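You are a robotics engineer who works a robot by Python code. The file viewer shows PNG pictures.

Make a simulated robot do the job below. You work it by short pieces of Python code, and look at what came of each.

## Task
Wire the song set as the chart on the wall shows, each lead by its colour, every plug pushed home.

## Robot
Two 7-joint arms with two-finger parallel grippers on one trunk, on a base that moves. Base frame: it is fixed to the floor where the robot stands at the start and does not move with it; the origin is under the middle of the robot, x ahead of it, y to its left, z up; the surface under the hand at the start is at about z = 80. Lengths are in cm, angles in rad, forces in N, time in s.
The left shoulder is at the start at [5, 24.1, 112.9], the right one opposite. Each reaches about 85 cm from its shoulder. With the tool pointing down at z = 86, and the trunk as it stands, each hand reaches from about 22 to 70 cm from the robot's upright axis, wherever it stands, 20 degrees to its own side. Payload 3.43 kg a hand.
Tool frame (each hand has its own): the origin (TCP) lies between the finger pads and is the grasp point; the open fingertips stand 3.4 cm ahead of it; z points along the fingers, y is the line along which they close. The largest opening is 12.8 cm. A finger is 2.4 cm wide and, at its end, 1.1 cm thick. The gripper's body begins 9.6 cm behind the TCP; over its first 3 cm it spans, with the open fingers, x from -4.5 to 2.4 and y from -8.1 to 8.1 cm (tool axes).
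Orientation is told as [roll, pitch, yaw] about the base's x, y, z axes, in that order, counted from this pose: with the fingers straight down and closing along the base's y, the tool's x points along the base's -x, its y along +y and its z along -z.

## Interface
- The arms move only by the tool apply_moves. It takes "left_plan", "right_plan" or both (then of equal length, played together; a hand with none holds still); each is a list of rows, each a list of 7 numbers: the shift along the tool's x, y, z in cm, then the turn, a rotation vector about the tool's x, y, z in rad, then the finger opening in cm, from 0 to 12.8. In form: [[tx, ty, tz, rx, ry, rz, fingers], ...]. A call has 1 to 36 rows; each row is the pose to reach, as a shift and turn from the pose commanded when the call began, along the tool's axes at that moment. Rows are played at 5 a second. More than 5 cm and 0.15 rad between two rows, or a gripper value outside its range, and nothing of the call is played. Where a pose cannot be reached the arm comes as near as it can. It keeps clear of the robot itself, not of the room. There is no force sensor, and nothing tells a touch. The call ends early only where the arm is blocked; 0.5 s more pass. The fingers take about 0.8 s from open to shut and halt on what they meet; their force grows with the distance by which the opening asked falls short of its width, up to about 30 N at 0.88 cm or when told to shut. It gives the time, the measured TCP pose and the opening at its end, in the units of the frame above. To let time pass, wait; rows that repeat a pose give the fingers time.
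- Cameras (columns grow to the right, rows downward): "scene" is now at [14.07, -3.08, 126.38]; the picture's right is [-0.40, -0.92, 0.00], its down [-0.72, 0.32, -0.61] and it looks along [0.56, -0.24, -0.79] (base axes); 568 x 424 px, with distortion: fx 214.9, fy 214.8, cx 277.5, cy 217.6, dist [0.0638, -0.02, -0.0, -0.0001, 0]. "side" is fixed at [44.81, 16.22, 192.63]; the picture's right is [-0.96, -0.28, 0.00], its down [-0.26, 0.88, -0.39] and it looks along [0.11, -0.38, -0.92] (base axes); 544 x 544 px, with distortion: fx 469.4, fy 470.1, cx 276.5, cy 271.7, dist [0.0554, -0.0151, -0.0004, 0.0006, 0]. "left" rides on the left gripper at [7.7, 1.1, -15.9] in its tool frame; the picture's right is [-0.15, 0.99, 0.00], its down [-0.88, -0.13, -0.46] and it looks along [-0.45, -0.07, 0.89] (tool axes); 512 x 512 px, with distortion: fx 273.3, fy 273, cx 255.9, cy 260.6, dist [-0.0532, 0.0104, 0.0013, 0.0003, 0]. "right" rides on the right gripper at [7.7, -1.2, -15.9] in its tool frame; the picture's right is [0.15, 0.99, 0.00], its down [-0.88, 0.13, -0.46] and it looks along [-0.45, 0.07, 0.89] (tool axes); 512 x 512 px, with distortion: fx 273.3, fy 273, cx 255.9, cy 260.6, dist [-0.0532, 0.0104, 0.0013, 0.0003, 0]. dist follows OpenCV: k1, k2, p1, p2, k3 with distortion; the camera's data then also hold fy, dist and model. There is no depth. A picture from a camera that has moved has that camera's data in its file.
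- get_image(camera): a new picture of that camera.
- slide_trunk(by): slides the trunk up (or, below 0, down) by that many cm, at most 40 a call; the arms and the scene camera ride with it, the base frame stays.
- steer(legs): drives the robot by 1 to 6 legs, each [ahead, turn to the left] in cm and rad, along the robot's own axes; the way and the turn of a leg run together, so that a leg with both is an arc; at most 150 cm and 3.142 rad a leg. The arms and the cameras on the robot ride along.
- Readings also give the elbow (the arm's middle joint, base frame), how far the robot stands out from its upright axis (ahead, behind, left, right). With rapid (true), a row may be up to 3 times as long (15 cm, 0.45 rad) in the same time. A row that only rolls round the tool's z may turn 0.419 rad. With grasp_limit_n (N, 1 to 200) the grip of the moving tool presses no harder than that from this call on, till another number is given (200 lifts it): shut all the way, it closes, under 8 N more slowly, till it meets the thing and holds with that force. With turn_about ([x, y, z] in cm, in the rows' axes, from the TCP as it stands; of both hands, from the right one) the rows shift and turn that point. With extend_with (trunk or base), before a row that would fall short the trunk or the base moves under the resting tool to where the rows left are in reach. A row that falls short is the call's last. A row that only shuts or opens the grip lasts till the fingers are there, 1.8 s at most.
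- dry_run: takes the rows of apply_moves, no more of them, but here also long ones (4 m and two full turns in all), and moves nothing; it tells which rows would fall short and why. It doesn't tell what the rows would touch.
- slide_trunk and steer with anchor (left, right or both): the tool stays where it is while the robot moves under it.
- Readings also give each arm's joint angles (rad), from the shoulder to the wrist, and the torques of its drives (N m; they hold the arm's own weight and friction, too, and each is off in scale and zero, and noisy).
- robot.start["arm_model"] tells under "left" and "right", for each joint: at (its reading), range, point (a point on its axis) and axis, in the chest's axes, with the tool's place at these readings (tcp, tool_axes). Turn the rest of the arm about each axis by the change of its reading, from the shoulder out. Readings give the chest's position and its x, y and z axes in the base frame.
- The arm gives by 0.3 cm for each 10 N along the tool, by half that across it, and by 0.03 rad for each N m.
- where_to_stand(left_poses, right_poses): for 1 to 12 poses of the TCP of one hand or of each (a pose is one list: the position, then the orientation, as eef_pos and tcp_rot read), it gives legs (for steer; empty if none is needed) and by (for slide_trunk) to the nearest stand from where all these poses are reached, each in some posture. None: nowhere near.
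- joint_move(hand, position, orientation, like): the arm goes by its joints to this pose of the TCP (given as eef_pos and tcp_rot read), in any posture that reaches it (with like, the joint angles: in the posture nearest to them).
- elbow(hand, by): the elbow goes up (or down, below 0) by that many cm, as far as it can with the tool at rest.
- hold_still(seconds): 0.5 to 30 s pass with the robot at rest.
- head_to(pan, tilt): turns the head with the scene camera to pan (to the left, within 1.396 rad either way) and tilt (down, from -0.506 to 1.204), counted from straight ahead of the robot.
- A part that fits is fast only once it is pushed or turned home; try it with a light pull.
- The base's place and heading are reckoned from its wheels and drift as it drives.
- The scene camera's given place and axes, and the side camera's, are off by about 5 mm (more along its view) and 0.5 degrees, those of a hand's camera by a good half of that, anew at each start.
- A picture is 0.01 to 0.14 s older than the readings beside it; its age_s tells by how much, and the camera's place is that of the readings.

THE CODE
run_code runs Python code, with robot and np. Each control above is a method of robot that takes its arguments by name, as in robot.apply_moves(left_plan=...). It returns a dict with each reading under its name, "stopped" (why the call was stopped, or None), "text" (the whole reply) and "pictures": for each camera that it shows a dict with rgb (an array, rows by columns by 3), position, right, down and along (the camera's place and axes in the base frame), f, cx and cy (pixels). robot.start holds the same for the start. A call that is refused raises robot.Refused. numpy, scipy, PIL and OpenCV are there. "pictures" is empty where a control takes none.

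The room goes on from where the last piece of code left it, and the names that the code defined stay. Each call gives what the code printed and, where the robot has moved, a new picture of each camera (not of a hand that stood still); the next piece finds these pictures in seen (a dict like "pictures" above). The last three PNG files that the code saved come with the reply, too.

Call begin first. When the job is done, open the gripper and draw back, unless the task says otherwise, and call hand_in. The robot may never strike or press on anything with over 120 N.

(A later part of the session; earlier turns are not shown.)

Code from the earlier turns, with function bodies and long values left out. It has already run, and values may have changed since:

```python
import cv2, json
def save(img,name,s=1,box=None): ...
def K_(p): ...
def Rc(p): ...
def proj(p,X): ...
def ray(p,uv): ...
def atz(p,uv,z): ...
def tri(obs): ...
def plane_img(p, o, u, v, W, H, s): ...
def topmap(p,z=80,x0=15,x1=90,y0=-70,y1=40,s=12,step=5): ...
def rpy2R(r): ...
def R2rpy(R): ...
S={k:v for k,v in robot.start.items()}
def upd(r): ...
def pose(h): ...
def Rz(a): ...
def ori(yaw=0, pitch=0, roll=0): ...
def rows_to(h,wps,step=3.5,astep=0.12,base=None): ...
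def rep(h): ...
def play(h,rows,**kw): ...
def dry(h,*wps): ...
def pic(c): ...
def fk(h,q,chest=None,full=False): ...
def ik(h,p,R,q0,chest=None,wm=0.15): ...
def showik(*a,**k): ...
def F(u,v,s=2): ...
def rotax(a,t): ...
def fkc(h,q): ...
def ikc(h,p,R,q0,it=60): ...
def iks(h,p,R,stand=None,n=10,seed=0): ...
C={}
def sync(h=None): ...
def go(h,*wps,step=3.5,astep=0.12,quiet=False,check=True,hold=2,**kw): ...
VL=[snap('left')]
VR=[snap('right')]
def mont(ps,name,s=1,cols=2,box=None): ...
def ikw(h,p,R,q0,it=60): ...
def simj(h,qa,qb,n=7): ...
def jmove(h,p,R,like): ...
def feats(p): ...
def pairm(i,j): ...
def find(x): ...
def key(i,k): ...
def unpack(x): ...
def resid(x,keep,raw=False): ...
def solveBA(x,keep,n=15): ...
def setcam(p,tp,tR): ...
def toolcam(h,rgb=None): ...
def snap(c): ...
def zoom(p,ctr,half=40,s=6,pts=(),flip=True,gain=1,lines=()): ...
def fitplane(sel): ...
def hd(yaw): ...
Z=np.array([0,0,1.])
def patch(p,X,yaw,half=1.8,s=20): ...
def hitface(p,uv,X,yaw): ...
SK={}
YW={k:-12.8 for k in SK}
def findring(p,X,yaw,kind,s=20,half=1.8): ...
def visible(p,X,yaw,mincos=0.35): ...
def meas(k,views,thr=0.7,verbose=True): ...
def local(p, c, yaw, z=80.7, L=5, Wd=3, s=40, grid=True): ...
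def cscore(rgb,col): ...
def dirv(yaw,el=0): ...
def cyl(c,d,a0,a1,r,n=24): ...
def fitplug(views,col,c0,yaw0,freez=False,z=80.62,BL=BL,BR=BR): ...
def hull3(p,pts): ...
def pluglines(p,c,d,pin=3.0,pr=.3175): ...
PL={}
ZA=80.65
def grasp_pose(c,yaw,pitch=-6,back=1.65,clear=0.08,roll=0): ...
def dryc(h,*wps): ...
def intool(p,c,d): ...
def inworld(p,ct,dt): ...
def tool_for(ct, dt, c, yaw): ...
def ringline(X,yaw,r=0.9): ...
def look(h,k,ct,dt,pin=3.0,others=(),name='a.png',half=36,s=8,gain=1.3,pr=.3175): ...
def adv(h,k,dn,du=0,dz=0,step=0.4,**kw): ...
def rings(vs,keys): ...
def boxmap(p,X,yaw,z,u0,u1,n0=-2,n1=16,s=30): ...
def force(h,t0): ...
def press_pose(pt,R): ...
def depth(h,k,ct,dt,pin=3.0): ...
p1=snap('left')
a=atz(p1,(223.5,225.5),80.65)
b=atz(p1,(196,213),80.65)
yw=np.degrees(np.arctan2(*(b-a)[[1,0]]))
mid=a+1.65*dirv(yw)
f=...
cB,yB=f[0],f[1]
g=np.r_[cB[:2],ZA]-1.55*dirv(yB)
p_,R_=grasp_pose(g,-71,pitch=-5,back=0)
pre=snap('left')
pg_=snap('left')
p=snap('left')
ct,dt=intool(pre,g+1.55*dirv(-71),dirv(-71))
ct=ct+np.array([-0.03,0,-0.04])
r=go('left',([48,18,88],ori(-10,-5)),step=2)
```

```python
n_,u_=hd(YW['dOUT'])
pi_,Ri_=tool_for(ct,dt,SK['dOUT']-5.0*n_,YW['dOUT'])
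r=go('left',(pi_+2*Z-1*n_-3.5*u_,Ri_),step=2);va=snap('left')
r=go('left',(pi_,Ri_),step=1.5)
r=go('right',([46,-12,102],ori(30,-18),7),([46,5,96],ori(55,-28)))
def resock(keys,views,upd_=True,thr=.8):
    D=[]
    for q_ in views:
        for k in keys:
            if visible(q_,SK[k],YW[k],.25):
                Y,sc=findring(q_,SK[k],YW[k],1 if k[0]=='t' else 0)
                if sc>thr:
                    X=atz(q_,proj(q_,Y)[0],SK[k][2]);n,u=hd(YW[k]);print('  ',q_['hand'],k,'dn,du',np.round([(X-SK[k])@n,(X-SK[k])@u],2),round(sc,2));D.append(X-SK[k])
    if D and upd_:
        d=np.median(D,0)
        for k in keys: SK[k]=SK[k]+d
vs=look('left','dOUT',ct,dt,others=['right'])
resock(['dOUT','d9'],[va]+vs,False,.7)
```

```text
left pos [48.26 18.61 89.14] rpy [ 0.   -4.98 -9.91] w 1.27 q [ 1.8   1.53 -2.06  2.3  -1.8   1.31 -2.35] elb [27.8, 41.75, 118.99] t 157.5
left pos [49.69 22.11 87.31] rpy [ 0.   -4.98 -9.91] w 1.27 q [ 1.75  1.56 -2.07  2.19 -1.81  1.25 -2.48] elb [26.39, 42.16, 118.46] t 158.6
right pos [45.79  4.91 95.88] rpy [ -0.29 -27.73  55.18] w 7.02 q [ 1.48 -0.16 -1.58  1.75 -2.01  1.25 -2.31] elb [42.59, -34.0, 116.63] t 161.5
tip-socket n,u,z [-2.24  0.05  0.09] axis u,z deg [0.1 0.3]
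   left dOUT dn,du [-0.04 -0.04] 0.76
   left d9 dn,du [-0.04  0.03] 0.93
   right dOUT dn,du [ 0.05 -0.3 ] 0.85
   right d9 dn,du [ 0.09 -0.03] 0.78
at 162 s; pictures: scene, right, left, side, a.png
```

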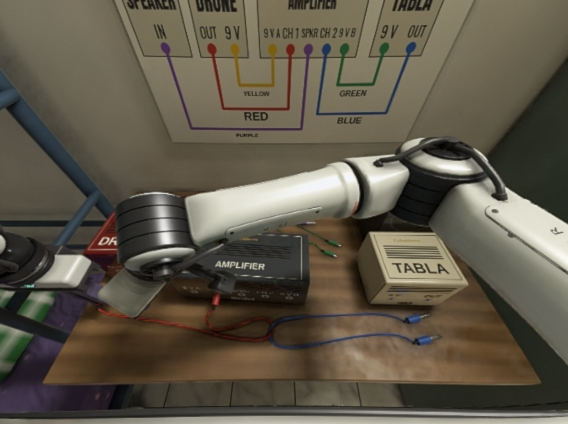

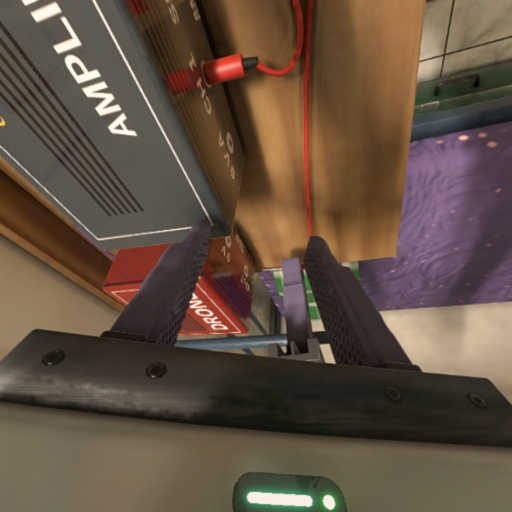

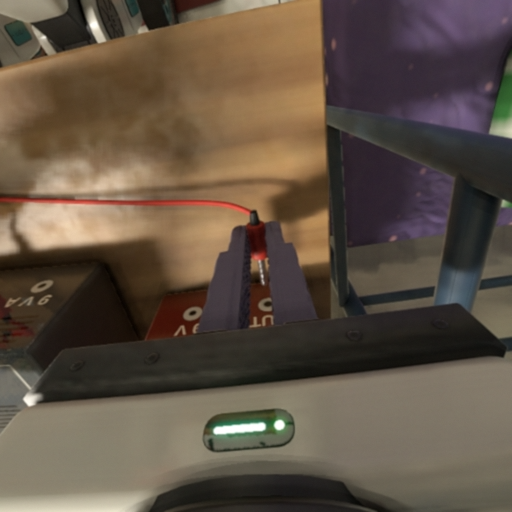

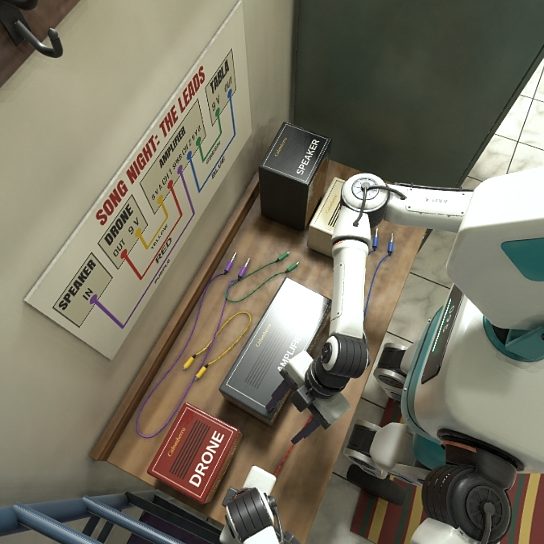

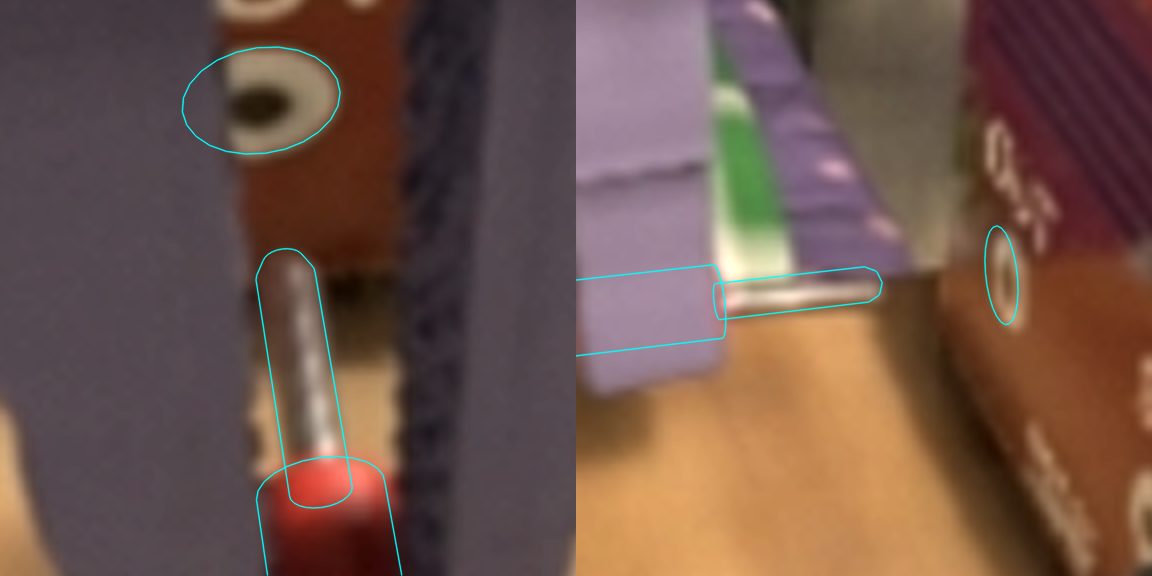

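```python
def brace(h,pt,R,via=(),Fn=20,app=3):
    pb=press_pose(pt,R)
    r=go(h,*via,(pb+[0,0,app],R,0))
    if not r: return None
    go(h,(pb+[0,0,0.8],R),step=1,check=False,quiet=True);t0=np.array(S[h+'_joint torques']);dz=0.8
    for k in range(8):
        dz-=0.4;r=go(h,(pb+[0,0,dz],R),step=.4,check=False,quiet=True,hold=1);F=force(h,t0)
        if r.get('stopped') or -F[2]>Fn-3 or pose(h)[0][2]-pb[2]-dz>1.5: break
    print('brace cmd dz %.1f'%dz,'at',np.round(pose(h)[0]-pb,2),'F',F);return pb,R,t0
dc_=(SK['dOUT']+SK['d9'])/2
BRC=brace('right',np.r_[(dc_+8.5*n_+1*u_)[:2],92.1],ori(-5,-8,35),via=[([47,0,102],ori(45,-22),0),([55,3,103],ori(10,-12,25))],Fn=24)
```

```text
DRY: right hand would fall short: row 5, 6 (row 5: the arm would meet the robot's body; short by 0.5 cm and 0.017 rad; no clear posture reaches the last pose from here; it does with the tool turned by [0.367, -0.332, -0.157] rad about the base axes; with extend_with the robot looks for a place from which the rows are in reach)
at 162 s; pictures: scene, side
```

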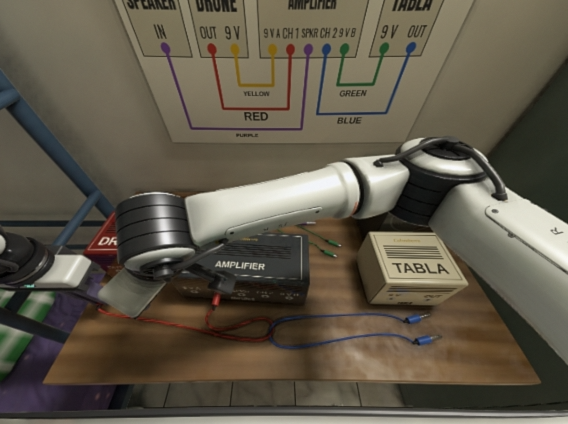

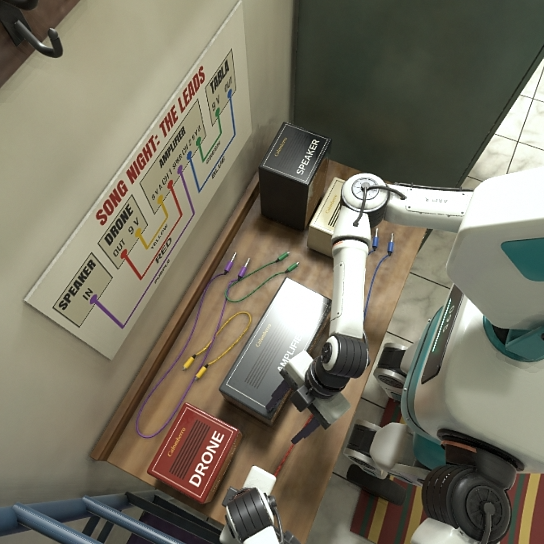

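```python
for du,R in[(1,ori(-5,-15,48)),(-1,ori(-5,-15,45)),(0,ori(55,-50,0)),(0,ori(30,-35,30)),(0,ori(0,-25,50))]:
    pb=press_pose(np.r_[(dc_+8*n_+du*u_)[:2],92.1],R)
    print(du,np.round(R[:,2],2),np.round(pb,1),dryc('right',([47,0,102],ori(45,-22),0),(pb+[-4,-6,6],R),(pb+[0,0,3],R),(pb-[0,0,1],R))[:150])
```

```text
1 [ 0.24  0.73 -0.65] [63.3 14.5 95.3] right hand would fall short: row 6, 7 (row 6: the arm would meet the robot's body; short by 2.0 cm and 0.0 rad; no clear posture reaches the last pose
-1 [ 0.24  0.69 -0.68] [62.9 12.6 95.4] right hand would fall short: row 7 (row 7: the arm would meet the robot's body; short by 0.9 cm and 0.0 rad; the last pose is in reach with the trunk 
0 [ 0.44  0.63 -0.64] [62.4 13.8 95.2] right hand would fall short: row 5 (row 5: the arm would meet the robot's body; short by 4.1 cm and 0.0 rad; the last pose is in reach with the trunk 
0 [ 0.18  0.68 -0.71] [63.3 13.6 95.6] right hand would fall short: row 4, 5 (row 4: the arm would meet the robot's body; short by 2.6 cm and 0.0 rad; no clear posture reaches the last pose
0 [ 0.27  0.77 -0.58] [63.  13.3 95.3] every row is in reach
at 162 s; pictures: scene, side
```

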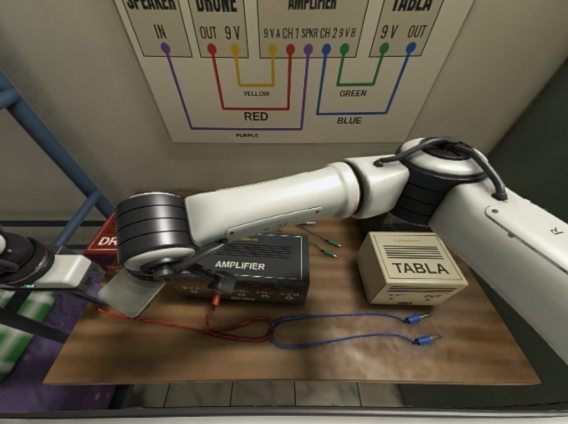

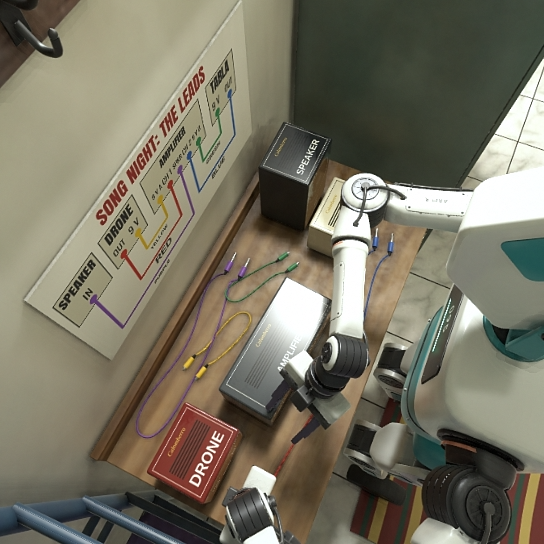

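```python
r=go('left',(C['left'][0]-1*n_+1.5*Z-3.5*u_,None),quiet=True)
r=upd(robot.steer(legs=[[0,0.27]],anchor='both'));sync();rep('left');rep('right');print(S['robot x, y, heading'],S['chest position'])
va=snap('left');resock(['dOUT','d9'],[va,snap('right')],False,.7)
for du,R in[(1,ori(-5,-8,35)),(0,ori(-5,-12,42))]:
    pb=press_pose(np.r_[(dc_+8.5*n_+du*u_)[:2],92.1],R)
    print(du,np.round(R[:,2],2),np.round(pb,1),dryc('right',([47,0,102],ori(45,-22),0),(pb+[-4,-6,6],R),(pb+[0,0,3],R),(pb-[0,0,1],R))[:150])
```

```text
left pos [48.   18.67 88.71] rpy [-0.06 -4.76 -9.85] w 1.27 q [ 1.75  1.02 -2.04  2.07 -1.7   1.19 -2.37] elb [27.51, 40.51, 121.91] t 165.7
right pos [45.63  5.05 95.91] rpy [  0.29 -27.73  55.23] w 7.02 q [ 1.47  0.11 -1.58  1.96 -2.08  1.33 -2.1 ] elb [49.03, -32.41, 116.48] t 165.7
[10.72, -11.22, 0.113] [10.56, -11.09, 119.43]
   right dOUT dn,du [-0.09 -0.11] 0.86
   right d9 dn,du [-0.03  0.09] 0.75
1 [ 0.16  0.56 -0.81] [64.  14.9 95.6] every row is in reach
0 [ 0.21  0.65 -0.73] [63.7 13.6 95.5] every row is in reach
at 166 s; pictures: scene, left, side
```

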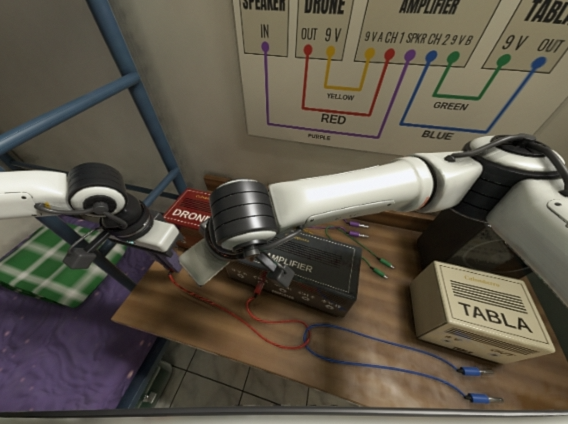

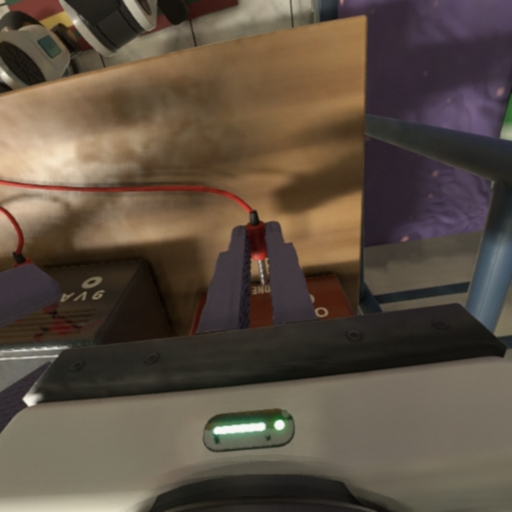

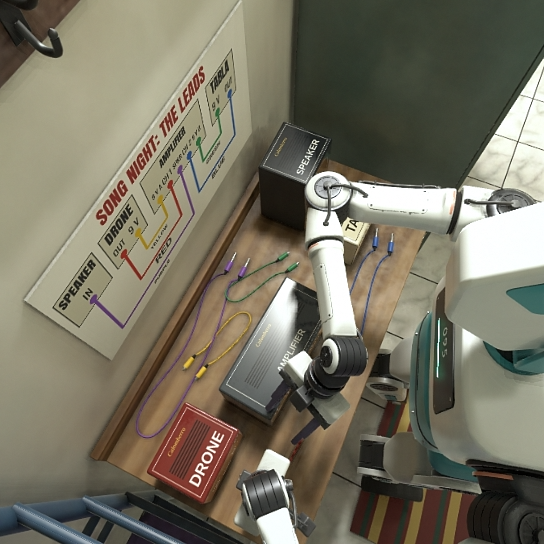

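```python
R=ori(-5,-10,38);pb=press_pose(np.r_[(dc_+8.5*n_+1*u_)[:2],92.1],R)
BRC=brace('right',np.r_[(dc_+8.5*n_+1*u_)[:2],92.1],R,via=[([47,0,102],ori(45,-22),0),(pb+[-4,-6,6],R)],Fn=24)
pi_,Ri_=tool_for(ct,dt,SK['dOUT']-4.2*n_,YW['dOUT'])
r=go('left',(pi_-1.3*n_,Ri_),(pi_,Ri_),step=1.2)
vs=look('left','dOUT',ct,dt,others=['right']);resock(['dOUT','d9'],vs,False,.7)
```

```text
right pos [64.09 14.63 98.68] rpy [ 37.64 -10.2   -5.21] w 0.01 q [ 1.36 -0.08 -1.3   1.08 -1.88  1.04 -1.89] elb [47.73, -26.74, 113.61] t 169.1
brace cmd dz -1.6 at [ 0.16 -0.19 -0.32] F [  2.4   7.5 -21.8]
left pos [50.73 21.94 87.03] rpy [-0.06 -4.87 -9.91] w 1.26 q [ 1.7   1.02 -2.03  1.92 -1.68  1.15 -2.52] elb [27.7, 40.78, 120.85] t 176.1
tip-socket n,u,z [-1.19  0.11 -0.13] axis u,z deg [0.1 0.1]
   left dOUT dn,du [ 0.01 -0.06] 0.77
   left d9 dn,du [0.02 0.  ] 0.95
at 176 s; pictures: scene, right, left, side, a.png
```

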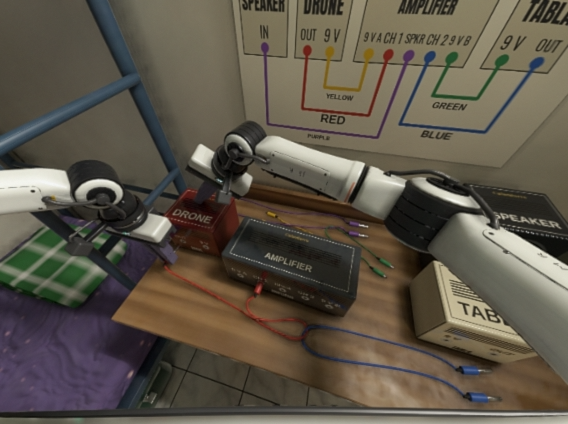

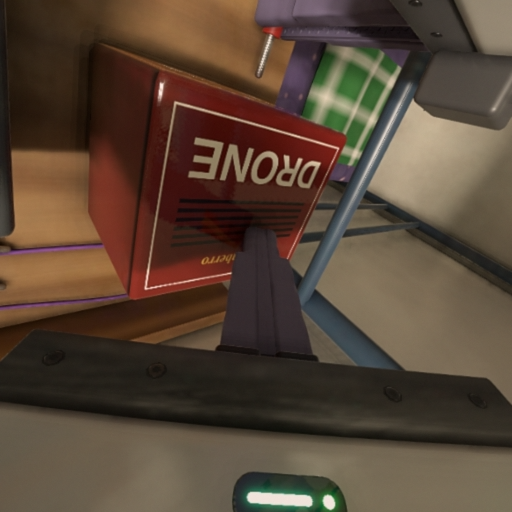

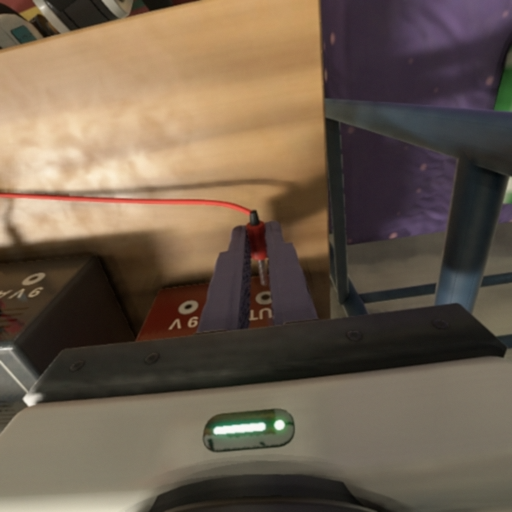

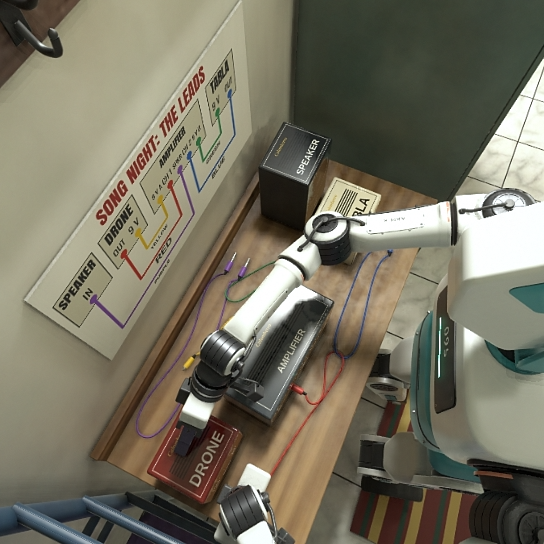

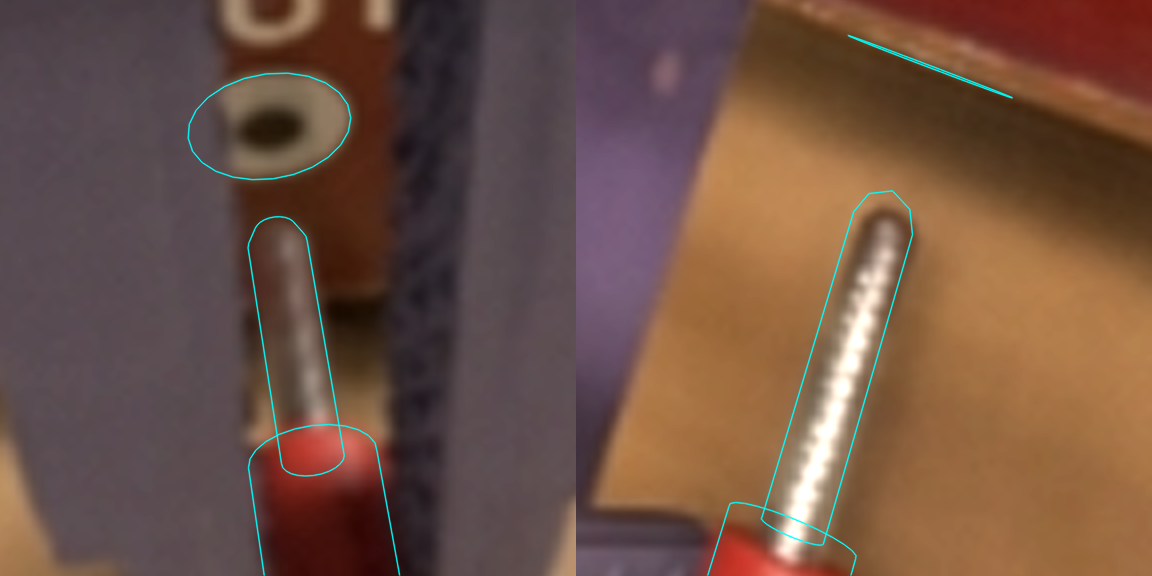

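```python
def trim(h,k,ct,dt,pin,target,n=3,tol=0.07,du=0,dz=0):
    for i in range(n):
        p,e,cc=depth(h,k,ct,dt,pin);e=e-[0,du,dz]
        if i>0 and abs(e[1])<tol and abs(e[2])<tol: break
        adv(h,k,target-cc if i==0 else 0,-0.8*e[1],-0.8*e[2])
    p,e,cc=depth(h,k,ct,dt,pin);print('trim',e,cc);return p
def feed(h,k,ct,dt,pin,cmds,t0,Fmax=99,keys=()):
    for c in cmds:
        n,u=hd(YW[k]);cc=(C[h][0]+C[h][1]@(ct+dt*pin)-SK[k])@n
        r=adv(h,k,c-cc,hold=1);p,e,cc=depth(h,k,ct,dt,pin);F=force(h,t0);o=[]
        for kk in keys:
            if visible(p,SK[kk],YW[kk],.25):
                Y,sc=findring(p,SK[kk],YW[kk],1 if kk[0]=='t' else 0)
                if sc>.8: o.append(round(float((atz(p,proj(p,Y)[0],SK[kk][2])-SK[kk])@n),2))
        print('cmd %.2f'%cc,'at',e,'Fn %.1f Fu %.1f Fz %.1f'%(F@n,F@u,F[2]),'box',o)
        if r.get('stopped') or F@n>Fmax: return False
    return True
trim('left','dOUT',ct,dt,3.0,-0.4);t0L=np.array(S['left_joint torques'])
vs=look('left','dOUT',ct,dt,others=['right'],s=6)
feed('left','dOUT',ct,dt,3.0,[0.2,0.7,1.3],t0L,6,['d9'])
vs=look('left','dOUT',ct,dt,others=['right'],s=6,name='b.png')
```

```text
trim [-0.39  0.04  0.03] -0.4
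tip-socket n,u,z [-0.39  0.04  0.03] axis u,z deg [0.1 0.1]
cmd 0.20 at [ 0.14  0.01 -0.14] Fn 0.4 Fu -0.0 Fz -0.3 box [0.05]
cmd 0.70 at [ 0.66  0.03 -0.08] Fn -0.1 Fu 0.2 Fz 1.1 box [-0.0]
cmd 1.30 at [ 1.16  0.02 -0.04] Fn 1.9 Fu 1.1 Fz -1.1 box [0.05]
tip-socket n,u,z [ 1.16  0.02 -0.04] axis u,z deg [0.  0.2]
at 180 s; pictures: scene, left, side, a.png, b.png
```

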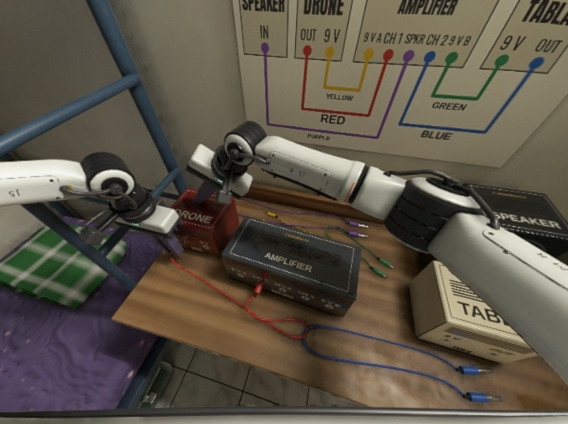

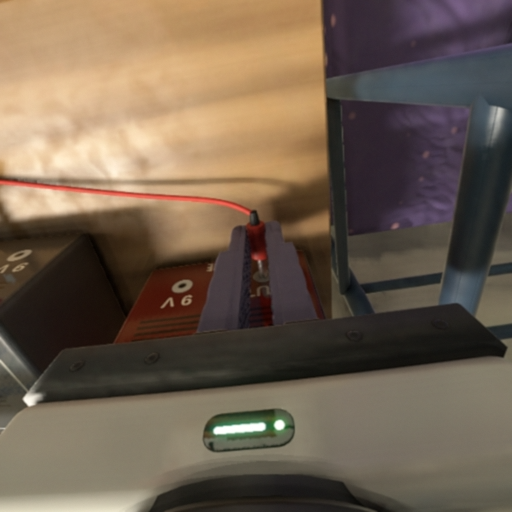

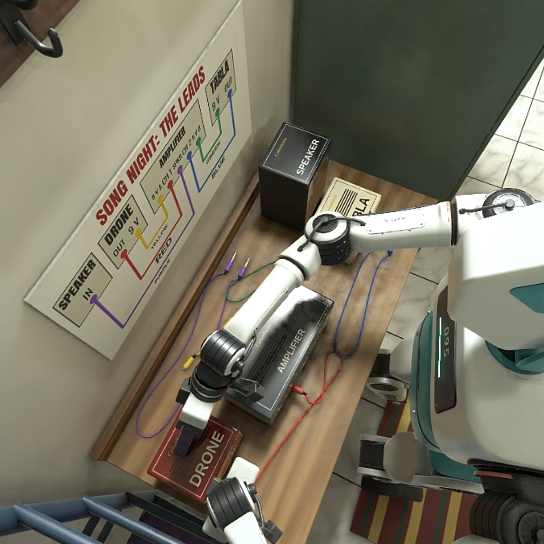

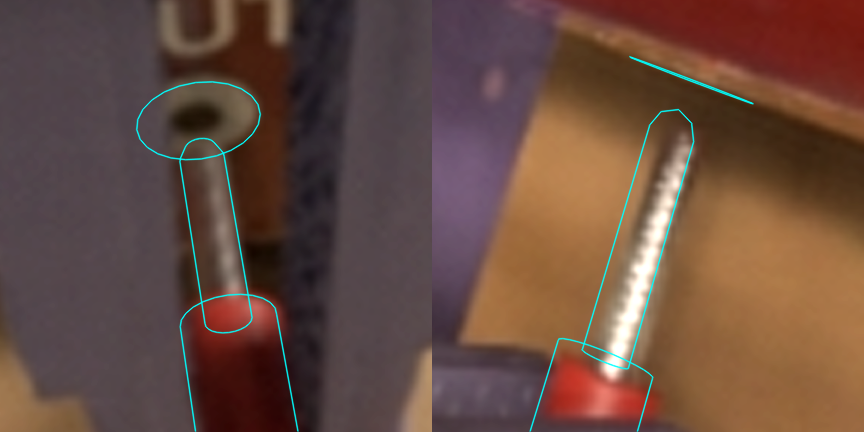

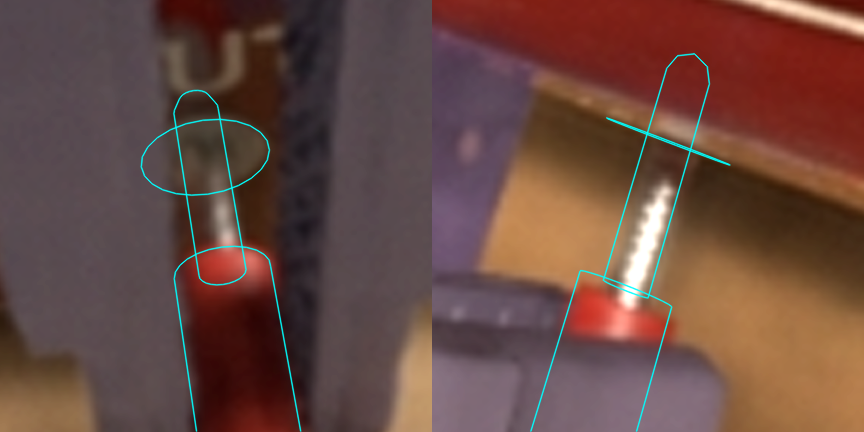

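```python
feed('left','dOUT',ct,dt,3.0,[2.0,2.6,3.1,3.5,3.9,4.3],t0L,19,['d9'])
vs=look('left','dOUT',ct,dt,others=['right'],s=6)
```

```text
cmd 2.00 at [ 1.78 -0.02 -0.03] Fn 4.3 Fu 1.0 Fz -1.4 box [0.07]
cmd 2.60 at [ 1.94  0.02 -0.1 ] Fn 11.4 Fu 0.5 Fz -3.0 box []
cmd 3.10 at [ 2.53  0.06 -0.22] Fn 10.6 Fu 1.0 Fz -0.5 box []
cmd 3.50 at [ 2.86 -0.05 -0.13] Fn 11.5 Fu 2.1 Fz 0.3 box []
cmd 3.90 at [ 3.22  0.07 -0.23] Fn 12.8 Fu 1.9 Fz 1.2 box []
cmd 4.30 at [ 3.25  0.01 -0.23] Fn 18.4 Fu 1.4 Fz -1.4 box []
tip-socket n,u,z [ 3.25  0.01 -0.23] axis u,z deg [ 0.2 -1.4]
at 185 s; pictures: scene, left, side, a.png
```

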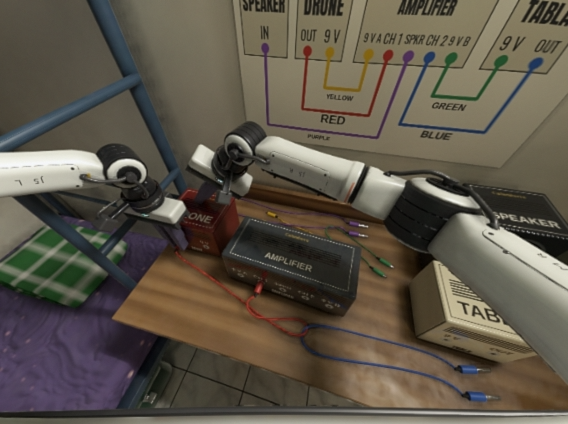

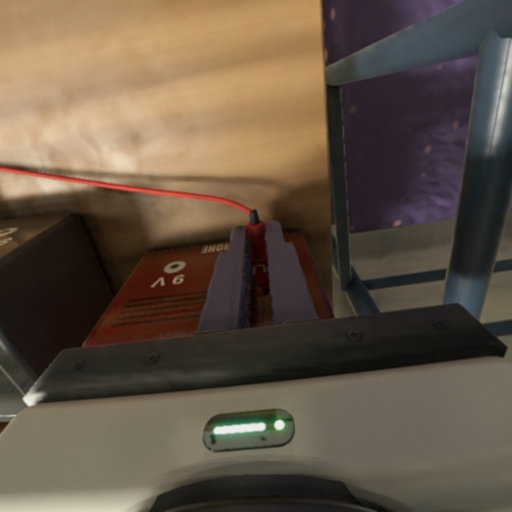

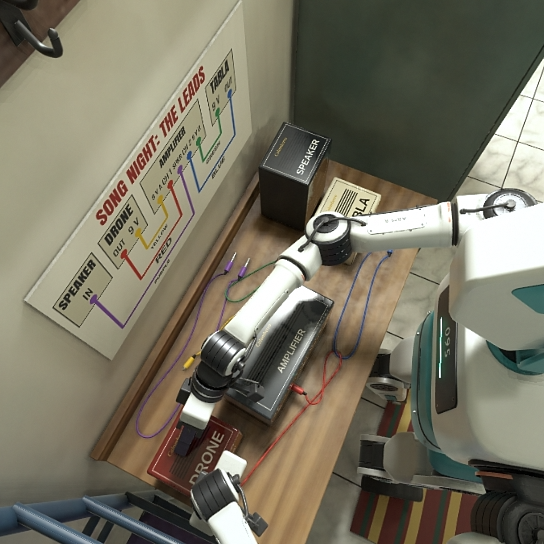

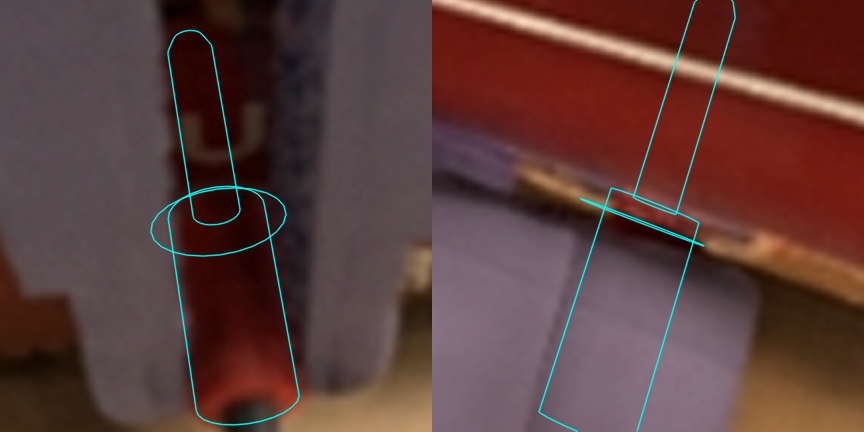

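```python
feed('left','dOUT',ct,dt,3.0,[3.5,2.85,3.35],t0L,99,['d9'])
def release(h,k,w=2.8,up=8):
    n,u=hd(YW[k]);go(h,(None,None,w),check=False,hold=1,quiet=True)
    go(h,(C[h][0]-0.6*n+3*Z,None),(C[h][0]-2.5*n+up*Z,None),step=1.5,check=False,quiet=True)
release('left','dOUT')
r=go('right',(BRC[0]+[0,0,3],BRC[1]),(BRC[0]+[-3,-7,8],BRC[1]),step=2)
r=go('right',([62,-12,104],ori(-5,-5),9))
r=go('left',([49,17,95],ori(-10,-20),9))
p=snap('left');resock(['dOUT','d9'],[p],False,.75);save(zoom(p,proj(p,SK['dOUT']-2*n_-2*u_)[0],70,4,gain=1.3,lines=pluglines(p,SK['dOUT'],n_,0.4)),'a.png')
pr=snap('right');save(topmap(pr,80.4,55,85,-40,25,20,5),'b.png')
```

```text
cmd 3.50 at [ 3.19  0.14 -0.2 ] Fn 6.1 Fu 2.0 Fz 3.7 box []
cmd 2.85 at [ 3.21  0.06 -0.14] Fn -6.3 Fu 1.7 Fz 7.0 box []
cmd 3.35 at [ 3.18  0.02 -0.15] Fn 1.2 Fu 0.4 Fz 4.3 box []
right pos [ 60.93   7.75 103.74] rpy [ 38.22 -10.03  -5.27] w 0.01 q [ 1.39  0.18 -1.25  1.5  -1.86  1.16 -1.72] elb [48.8, -34.56, 114.21] t 192.4
right pos [ 62.24 -11.98 104.28] rpy [ 0.11 -4.93 -5.1 ] w 8.99 q [ 1.62  0.32 -1.37  1.45 -1.64  1.77 -1.82] elb [48.93, -38.76, 121.39] t 194.1
left pos [49.12 17.03 95.04] rpy [  0.29 -20.05 -10.43] w 9.0 q [ 1.89  1.14 -2.    2.29 -1.84  1.16 -2.24] elb [23.41, 42.03, 122.64] t 195.9
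   left d9 dn,du [ 0.02 -0.05] 0.95
at 196 s; pictures: scene, right, left, side, a.png, b.png
```

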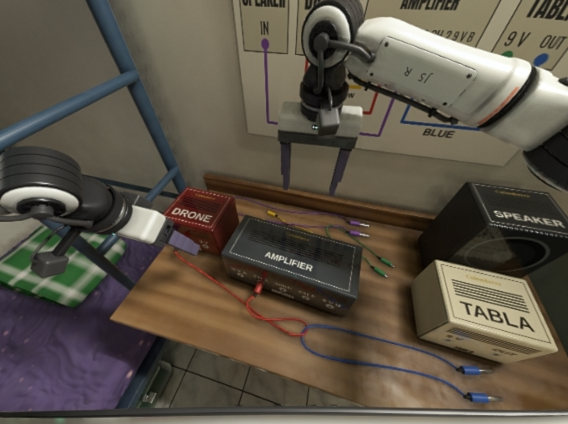

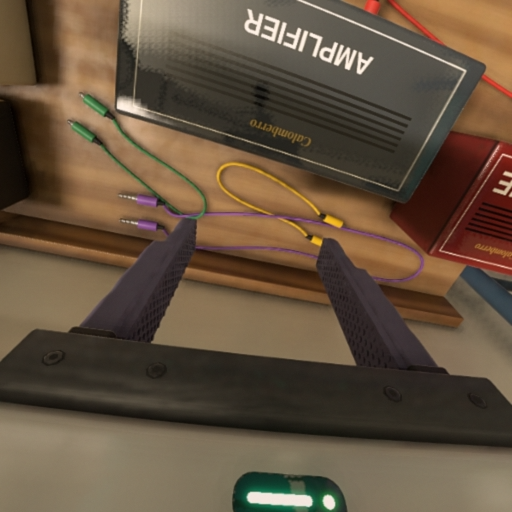

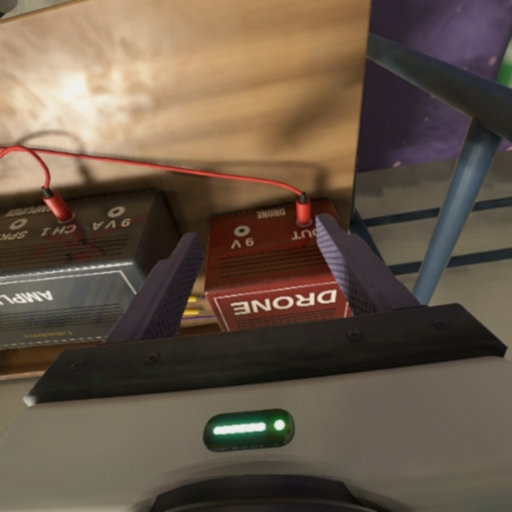

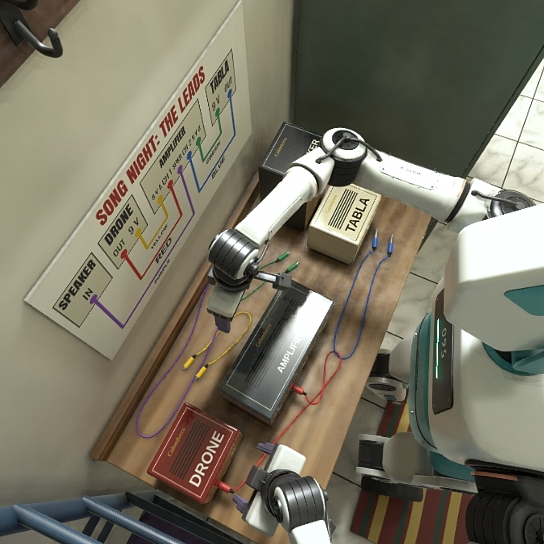

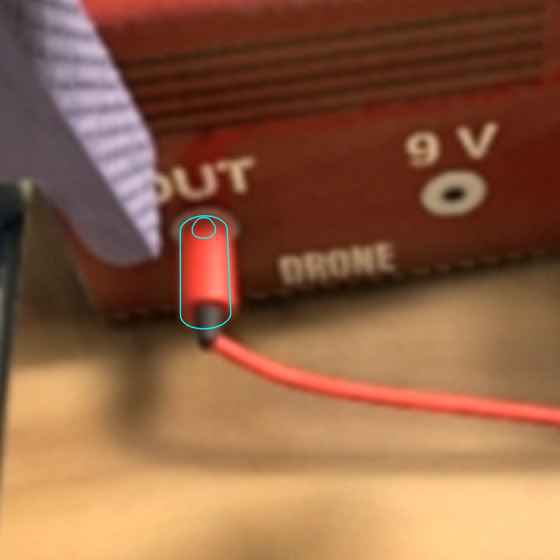

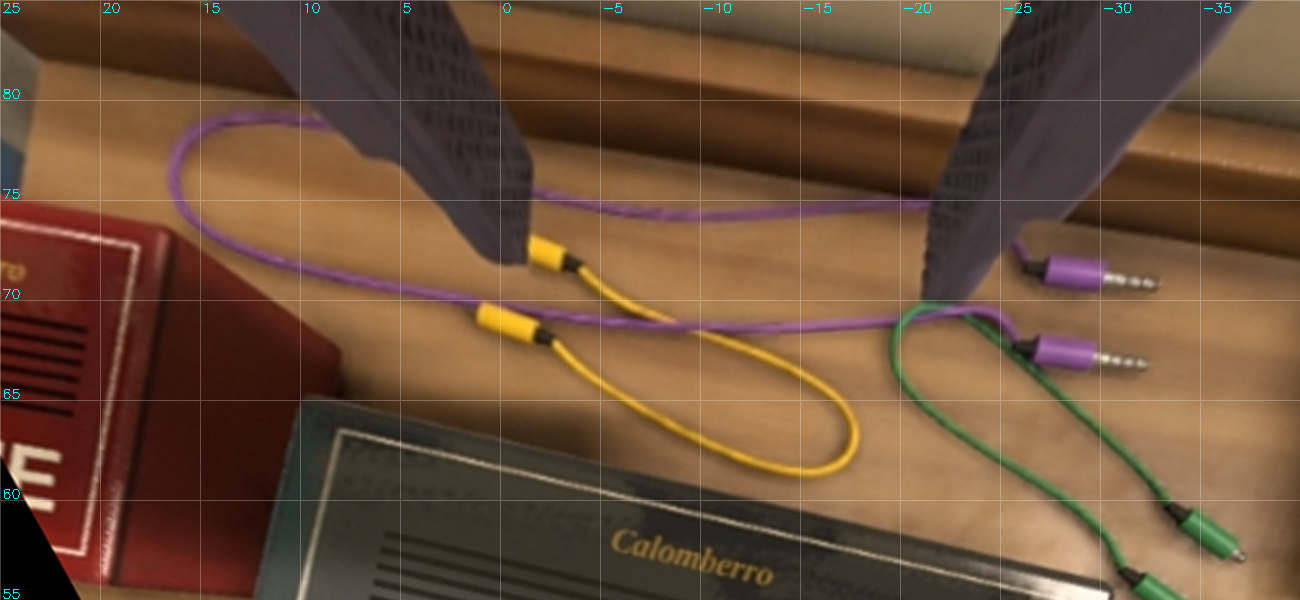

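```python
VB=[pr]
r=go('right',([60,-25,103],ori(-30,-5),12));VB.append(snap('right'))
r=go('right',([50,-32,106],ori(-10,-8)))
r=go('left',([52,12,101],ori(10,-10)),([64,2,100],ori(20,-5),8));VB.append(snap('left'))
r=go('left',([65.5,-1,97],ori(62,-5)));VB.append(snap('left'))
p=VB[-1]
save(np.hstack([zoom(q_,proj(q_,[70,-3,80.5])[0],70,4) for q_ in VB[2:]]),'a.png')
# rail and wall: rectified on the table plane and on an upright plane
n9,u9=hd(-9)
def upmap(q_,n0,u0=-25,u1=15,z0=78,z1=90,s=25):
    im=plane_img(q_,n9*n0+u9*u1+Z*z1,-u9,-Z,u1-u0,z1-z0,s).copy()
    for z in range(z0,z1): cv2.line(im,(0,int((z1-z)*s)),(20,int((z1-z)*s)),(0,255,255));cv2.putText(im,str(z),(22,int((z1-z)*s)+4),0,.4,(0,255,255))
    return im
save(np.vstack([upmap(q_,77.5) for q_ in (VB[0],VB[2],VL[1])]),'b.png')
```

```text
right pos [ 60.01 -24.99 103.02] rpy [  0.    -4.76 -30.02] w 12.0 q [ 1.64  0.7  -1.42  1.75 -1.56  1.77 -1.46] elb [45.09, -50.14, 120.87] t 197.5
right pos [ 50.16 -32.03 105.84] rpy [  0.11  -8.37 -10.03] w 12.0 q [ 1.68  1.07 -1.29  2.22 -1.44  1.82 -1.69] elb [37.68, -58.63, 121.23] t 198.9
left pos [ 64.18   2.03 100.  ] rpy [-0.11 -5.04 19.71] w 7.99 q [ 1.83  0.27 -1.82  1.3  -1.36  1.44 -1.92] elb [41.49, 22.84, 125.87] t 201.4
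left pos [65.49 -0.77 97.  ] rpy [ 0.06 -5.16 61.82] w 7.99 q [ 1.77  0.1  -1.87  1.09 -1.35  1.45 -1.22] elb [43.08, 17.76, 124.34] t 203.3
at 203 s; pictures: scene, right, left, side, a.png, b.png
```

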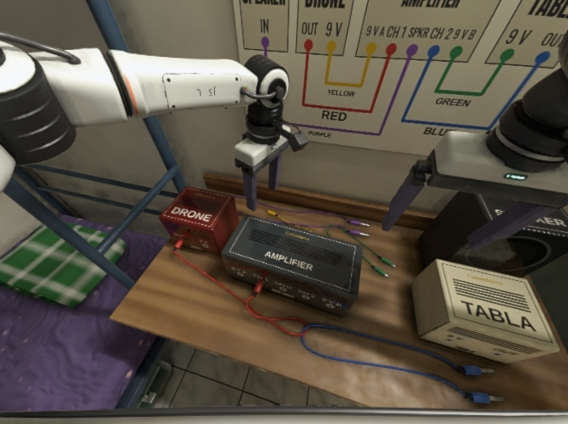

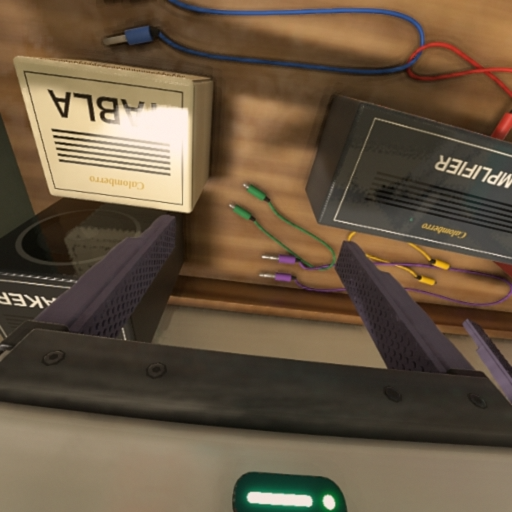

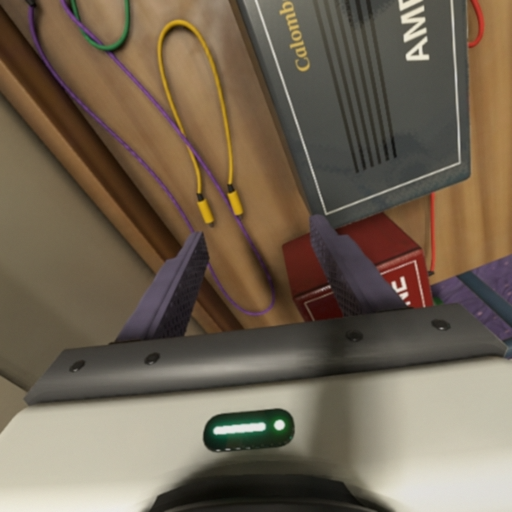

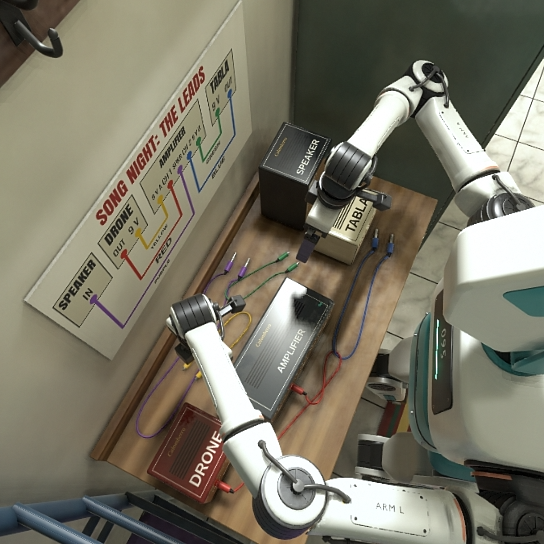

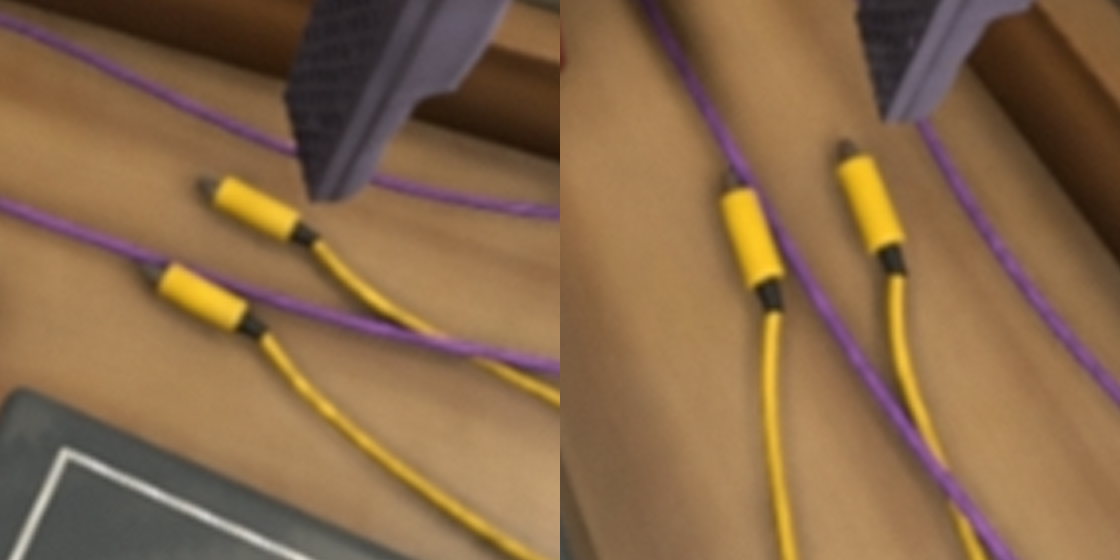

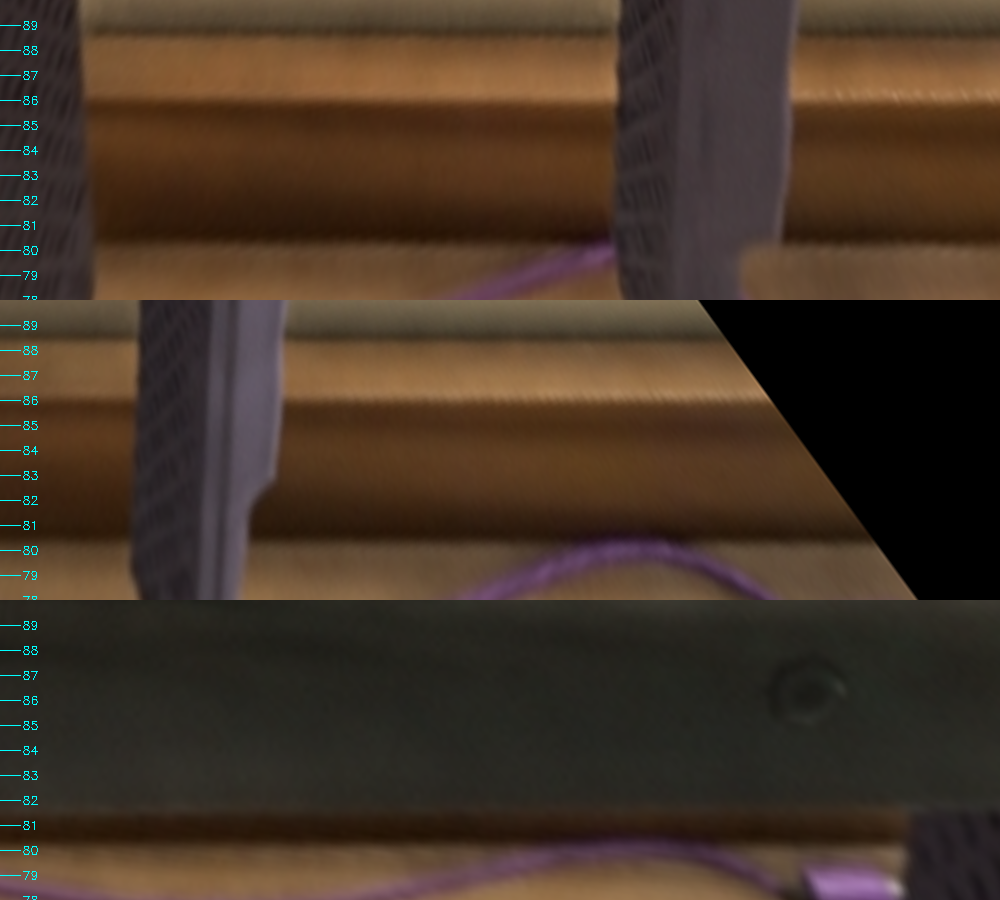

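```python
PL['y1']=fitplug(VB[2:]+[VB[0]],'yellow',[69.3,0.9],70,True,BL=2.7,BR=.6);PL['y2']=fitplug(VB[2:],'yellow',[73,-0.4],68,True,BL=2.7,BR=.6)
PL['g1']=fitplug([VB[0],VB[1],VR[6]],'green',[54.3,-33.5],-127,True,BL=2.7,BR=.6);PL['g2']=fitplug([VB[0],VB[1],VR[6]],'green',[57.4,-36],-128,True,BL=2.7,BR=.6)
for k in('y1','y2','g1','g2'): print(k,PL[k])
a=np.hstack([local(VB[3],PL['y2'][0],PL['y2'][1],80.6,4,1,70),local(VB[2],PL['y2'][0],PL['y2'][1],80.6,4,1,70)])
b=np.hstack([local(VB[1],PL['g1'][0],PL['g1'][1],80.6,4,1,70),local(VB[0],PL['g1'][0],PL['g1'][1],80.6,4,1,70)])
save(np.vstack([a,b]),'a.png')
save(topmap(VB[3],80.25,58,80,-22,6,28,2),'b.png')
```

```text
y1 (array([69.0033,  0.7882, 80.8192]), np.float64(72.11569734181798), np.float64(0.086), 3)
y2 (array([72.5024, -0.6386, 81.4034]), np.float64(69.2316477447651), np.float64(0.074), 2)
g1 (array([ 54.3708, -33.9393,  80.5868]), np.float64(-125.12879558884282), np.float64(0.145), 3)
g2 (array([ 57.5529, -36.2446,  80.5693]), np.float64(-124.88037553939262), np.float64(0.143), 3)
at 203 s; pictures: a.png, b.png
```

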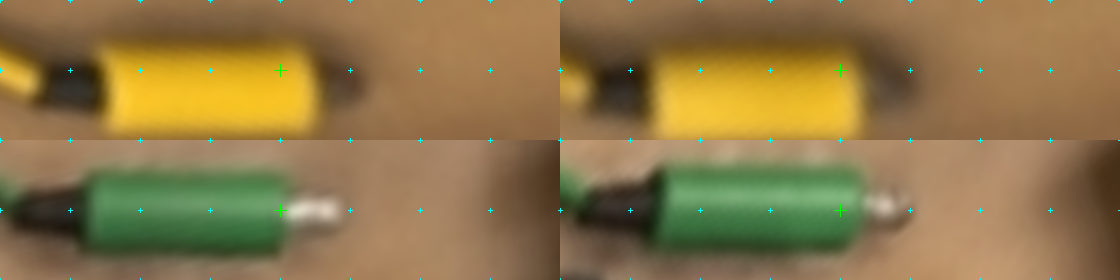

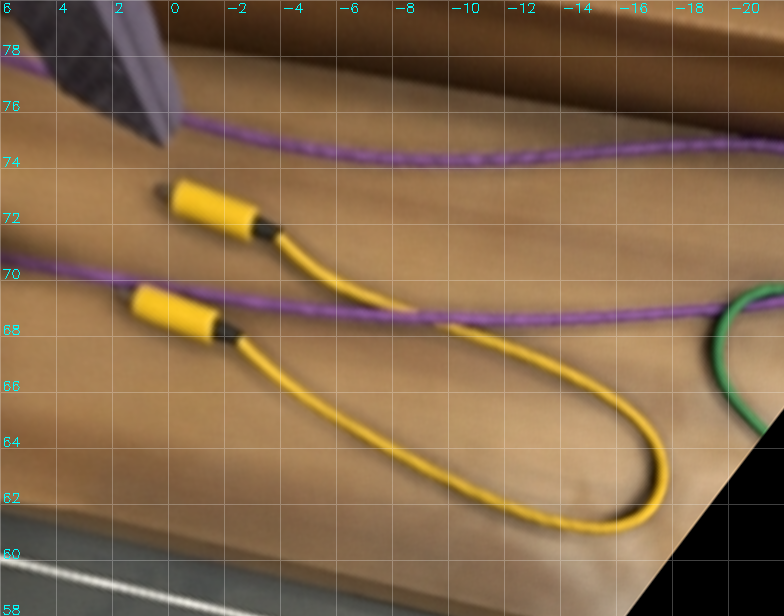

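```python
def pinch(h,pt,yaw,w=1.9,pitch=-3,via=(),h0=4):
    pp,Rp=grasp_pose(pt,yaw,pitch=pitch,back=0,clear=0.0)
    r=go(h,*via,(pp+[0,0,h0],Rp,w),quiet=True)
    if not r: return None
    r=go(h,(pp,Rp),step=1.3,quiet=True);p=snap(h)
    r=go(h,(None,None,0),check=False,hold=1);return pp,Rp,p
pp_,Rp_,p=pinch('left',[65.2,-5.85],56,via=[([64.5,-5,95],ori(56,-3),1.9)])
r=go('left',(pp_+[-2.5,-3.8,0.25],ori(62,-3)),step=0.8)
r=go('left',(None,None,1.8),check=False,quiet=True)
r=go('left',(C['left'][0]+[1,1,4],None),(C['left'][0]+[2.5,4,5],ori(62,-6),3),step=1.5)
p=snap('left');save(topmap(p,80.5,58,76,-16,6,28,2),'a.png')
```

```text
left pos [65.18 -5.98 83.37] rpy [-0.11 -3.21 56.15] w 0.32 q [ 1.52 -0.07 -1.96  0.91 -1.42  1.25 -1.31] elb [43.72, 12.74, 116.51] t 207.1
left pos [62.49 -9.75 83.71] rpy [-0.06 -3.27 61.59] w 0.32 q [ 1.54 -0.13 -1.96  0.96 -1.43  1.26 -1.1 ] elb [43.95, 11.27, 116.84] t 208.8
left pos [65.12 -5.61 88.77] rpy [-0.29 -6.13 62.11] w 3.01 q [ 1.63 -0.05 -1.93  0.99 -1.41  1.34 -1.15] elb [43.99, 13.23, 119.73] t 211.9
at 212 s; pictures: scene, left, side, a.png
```

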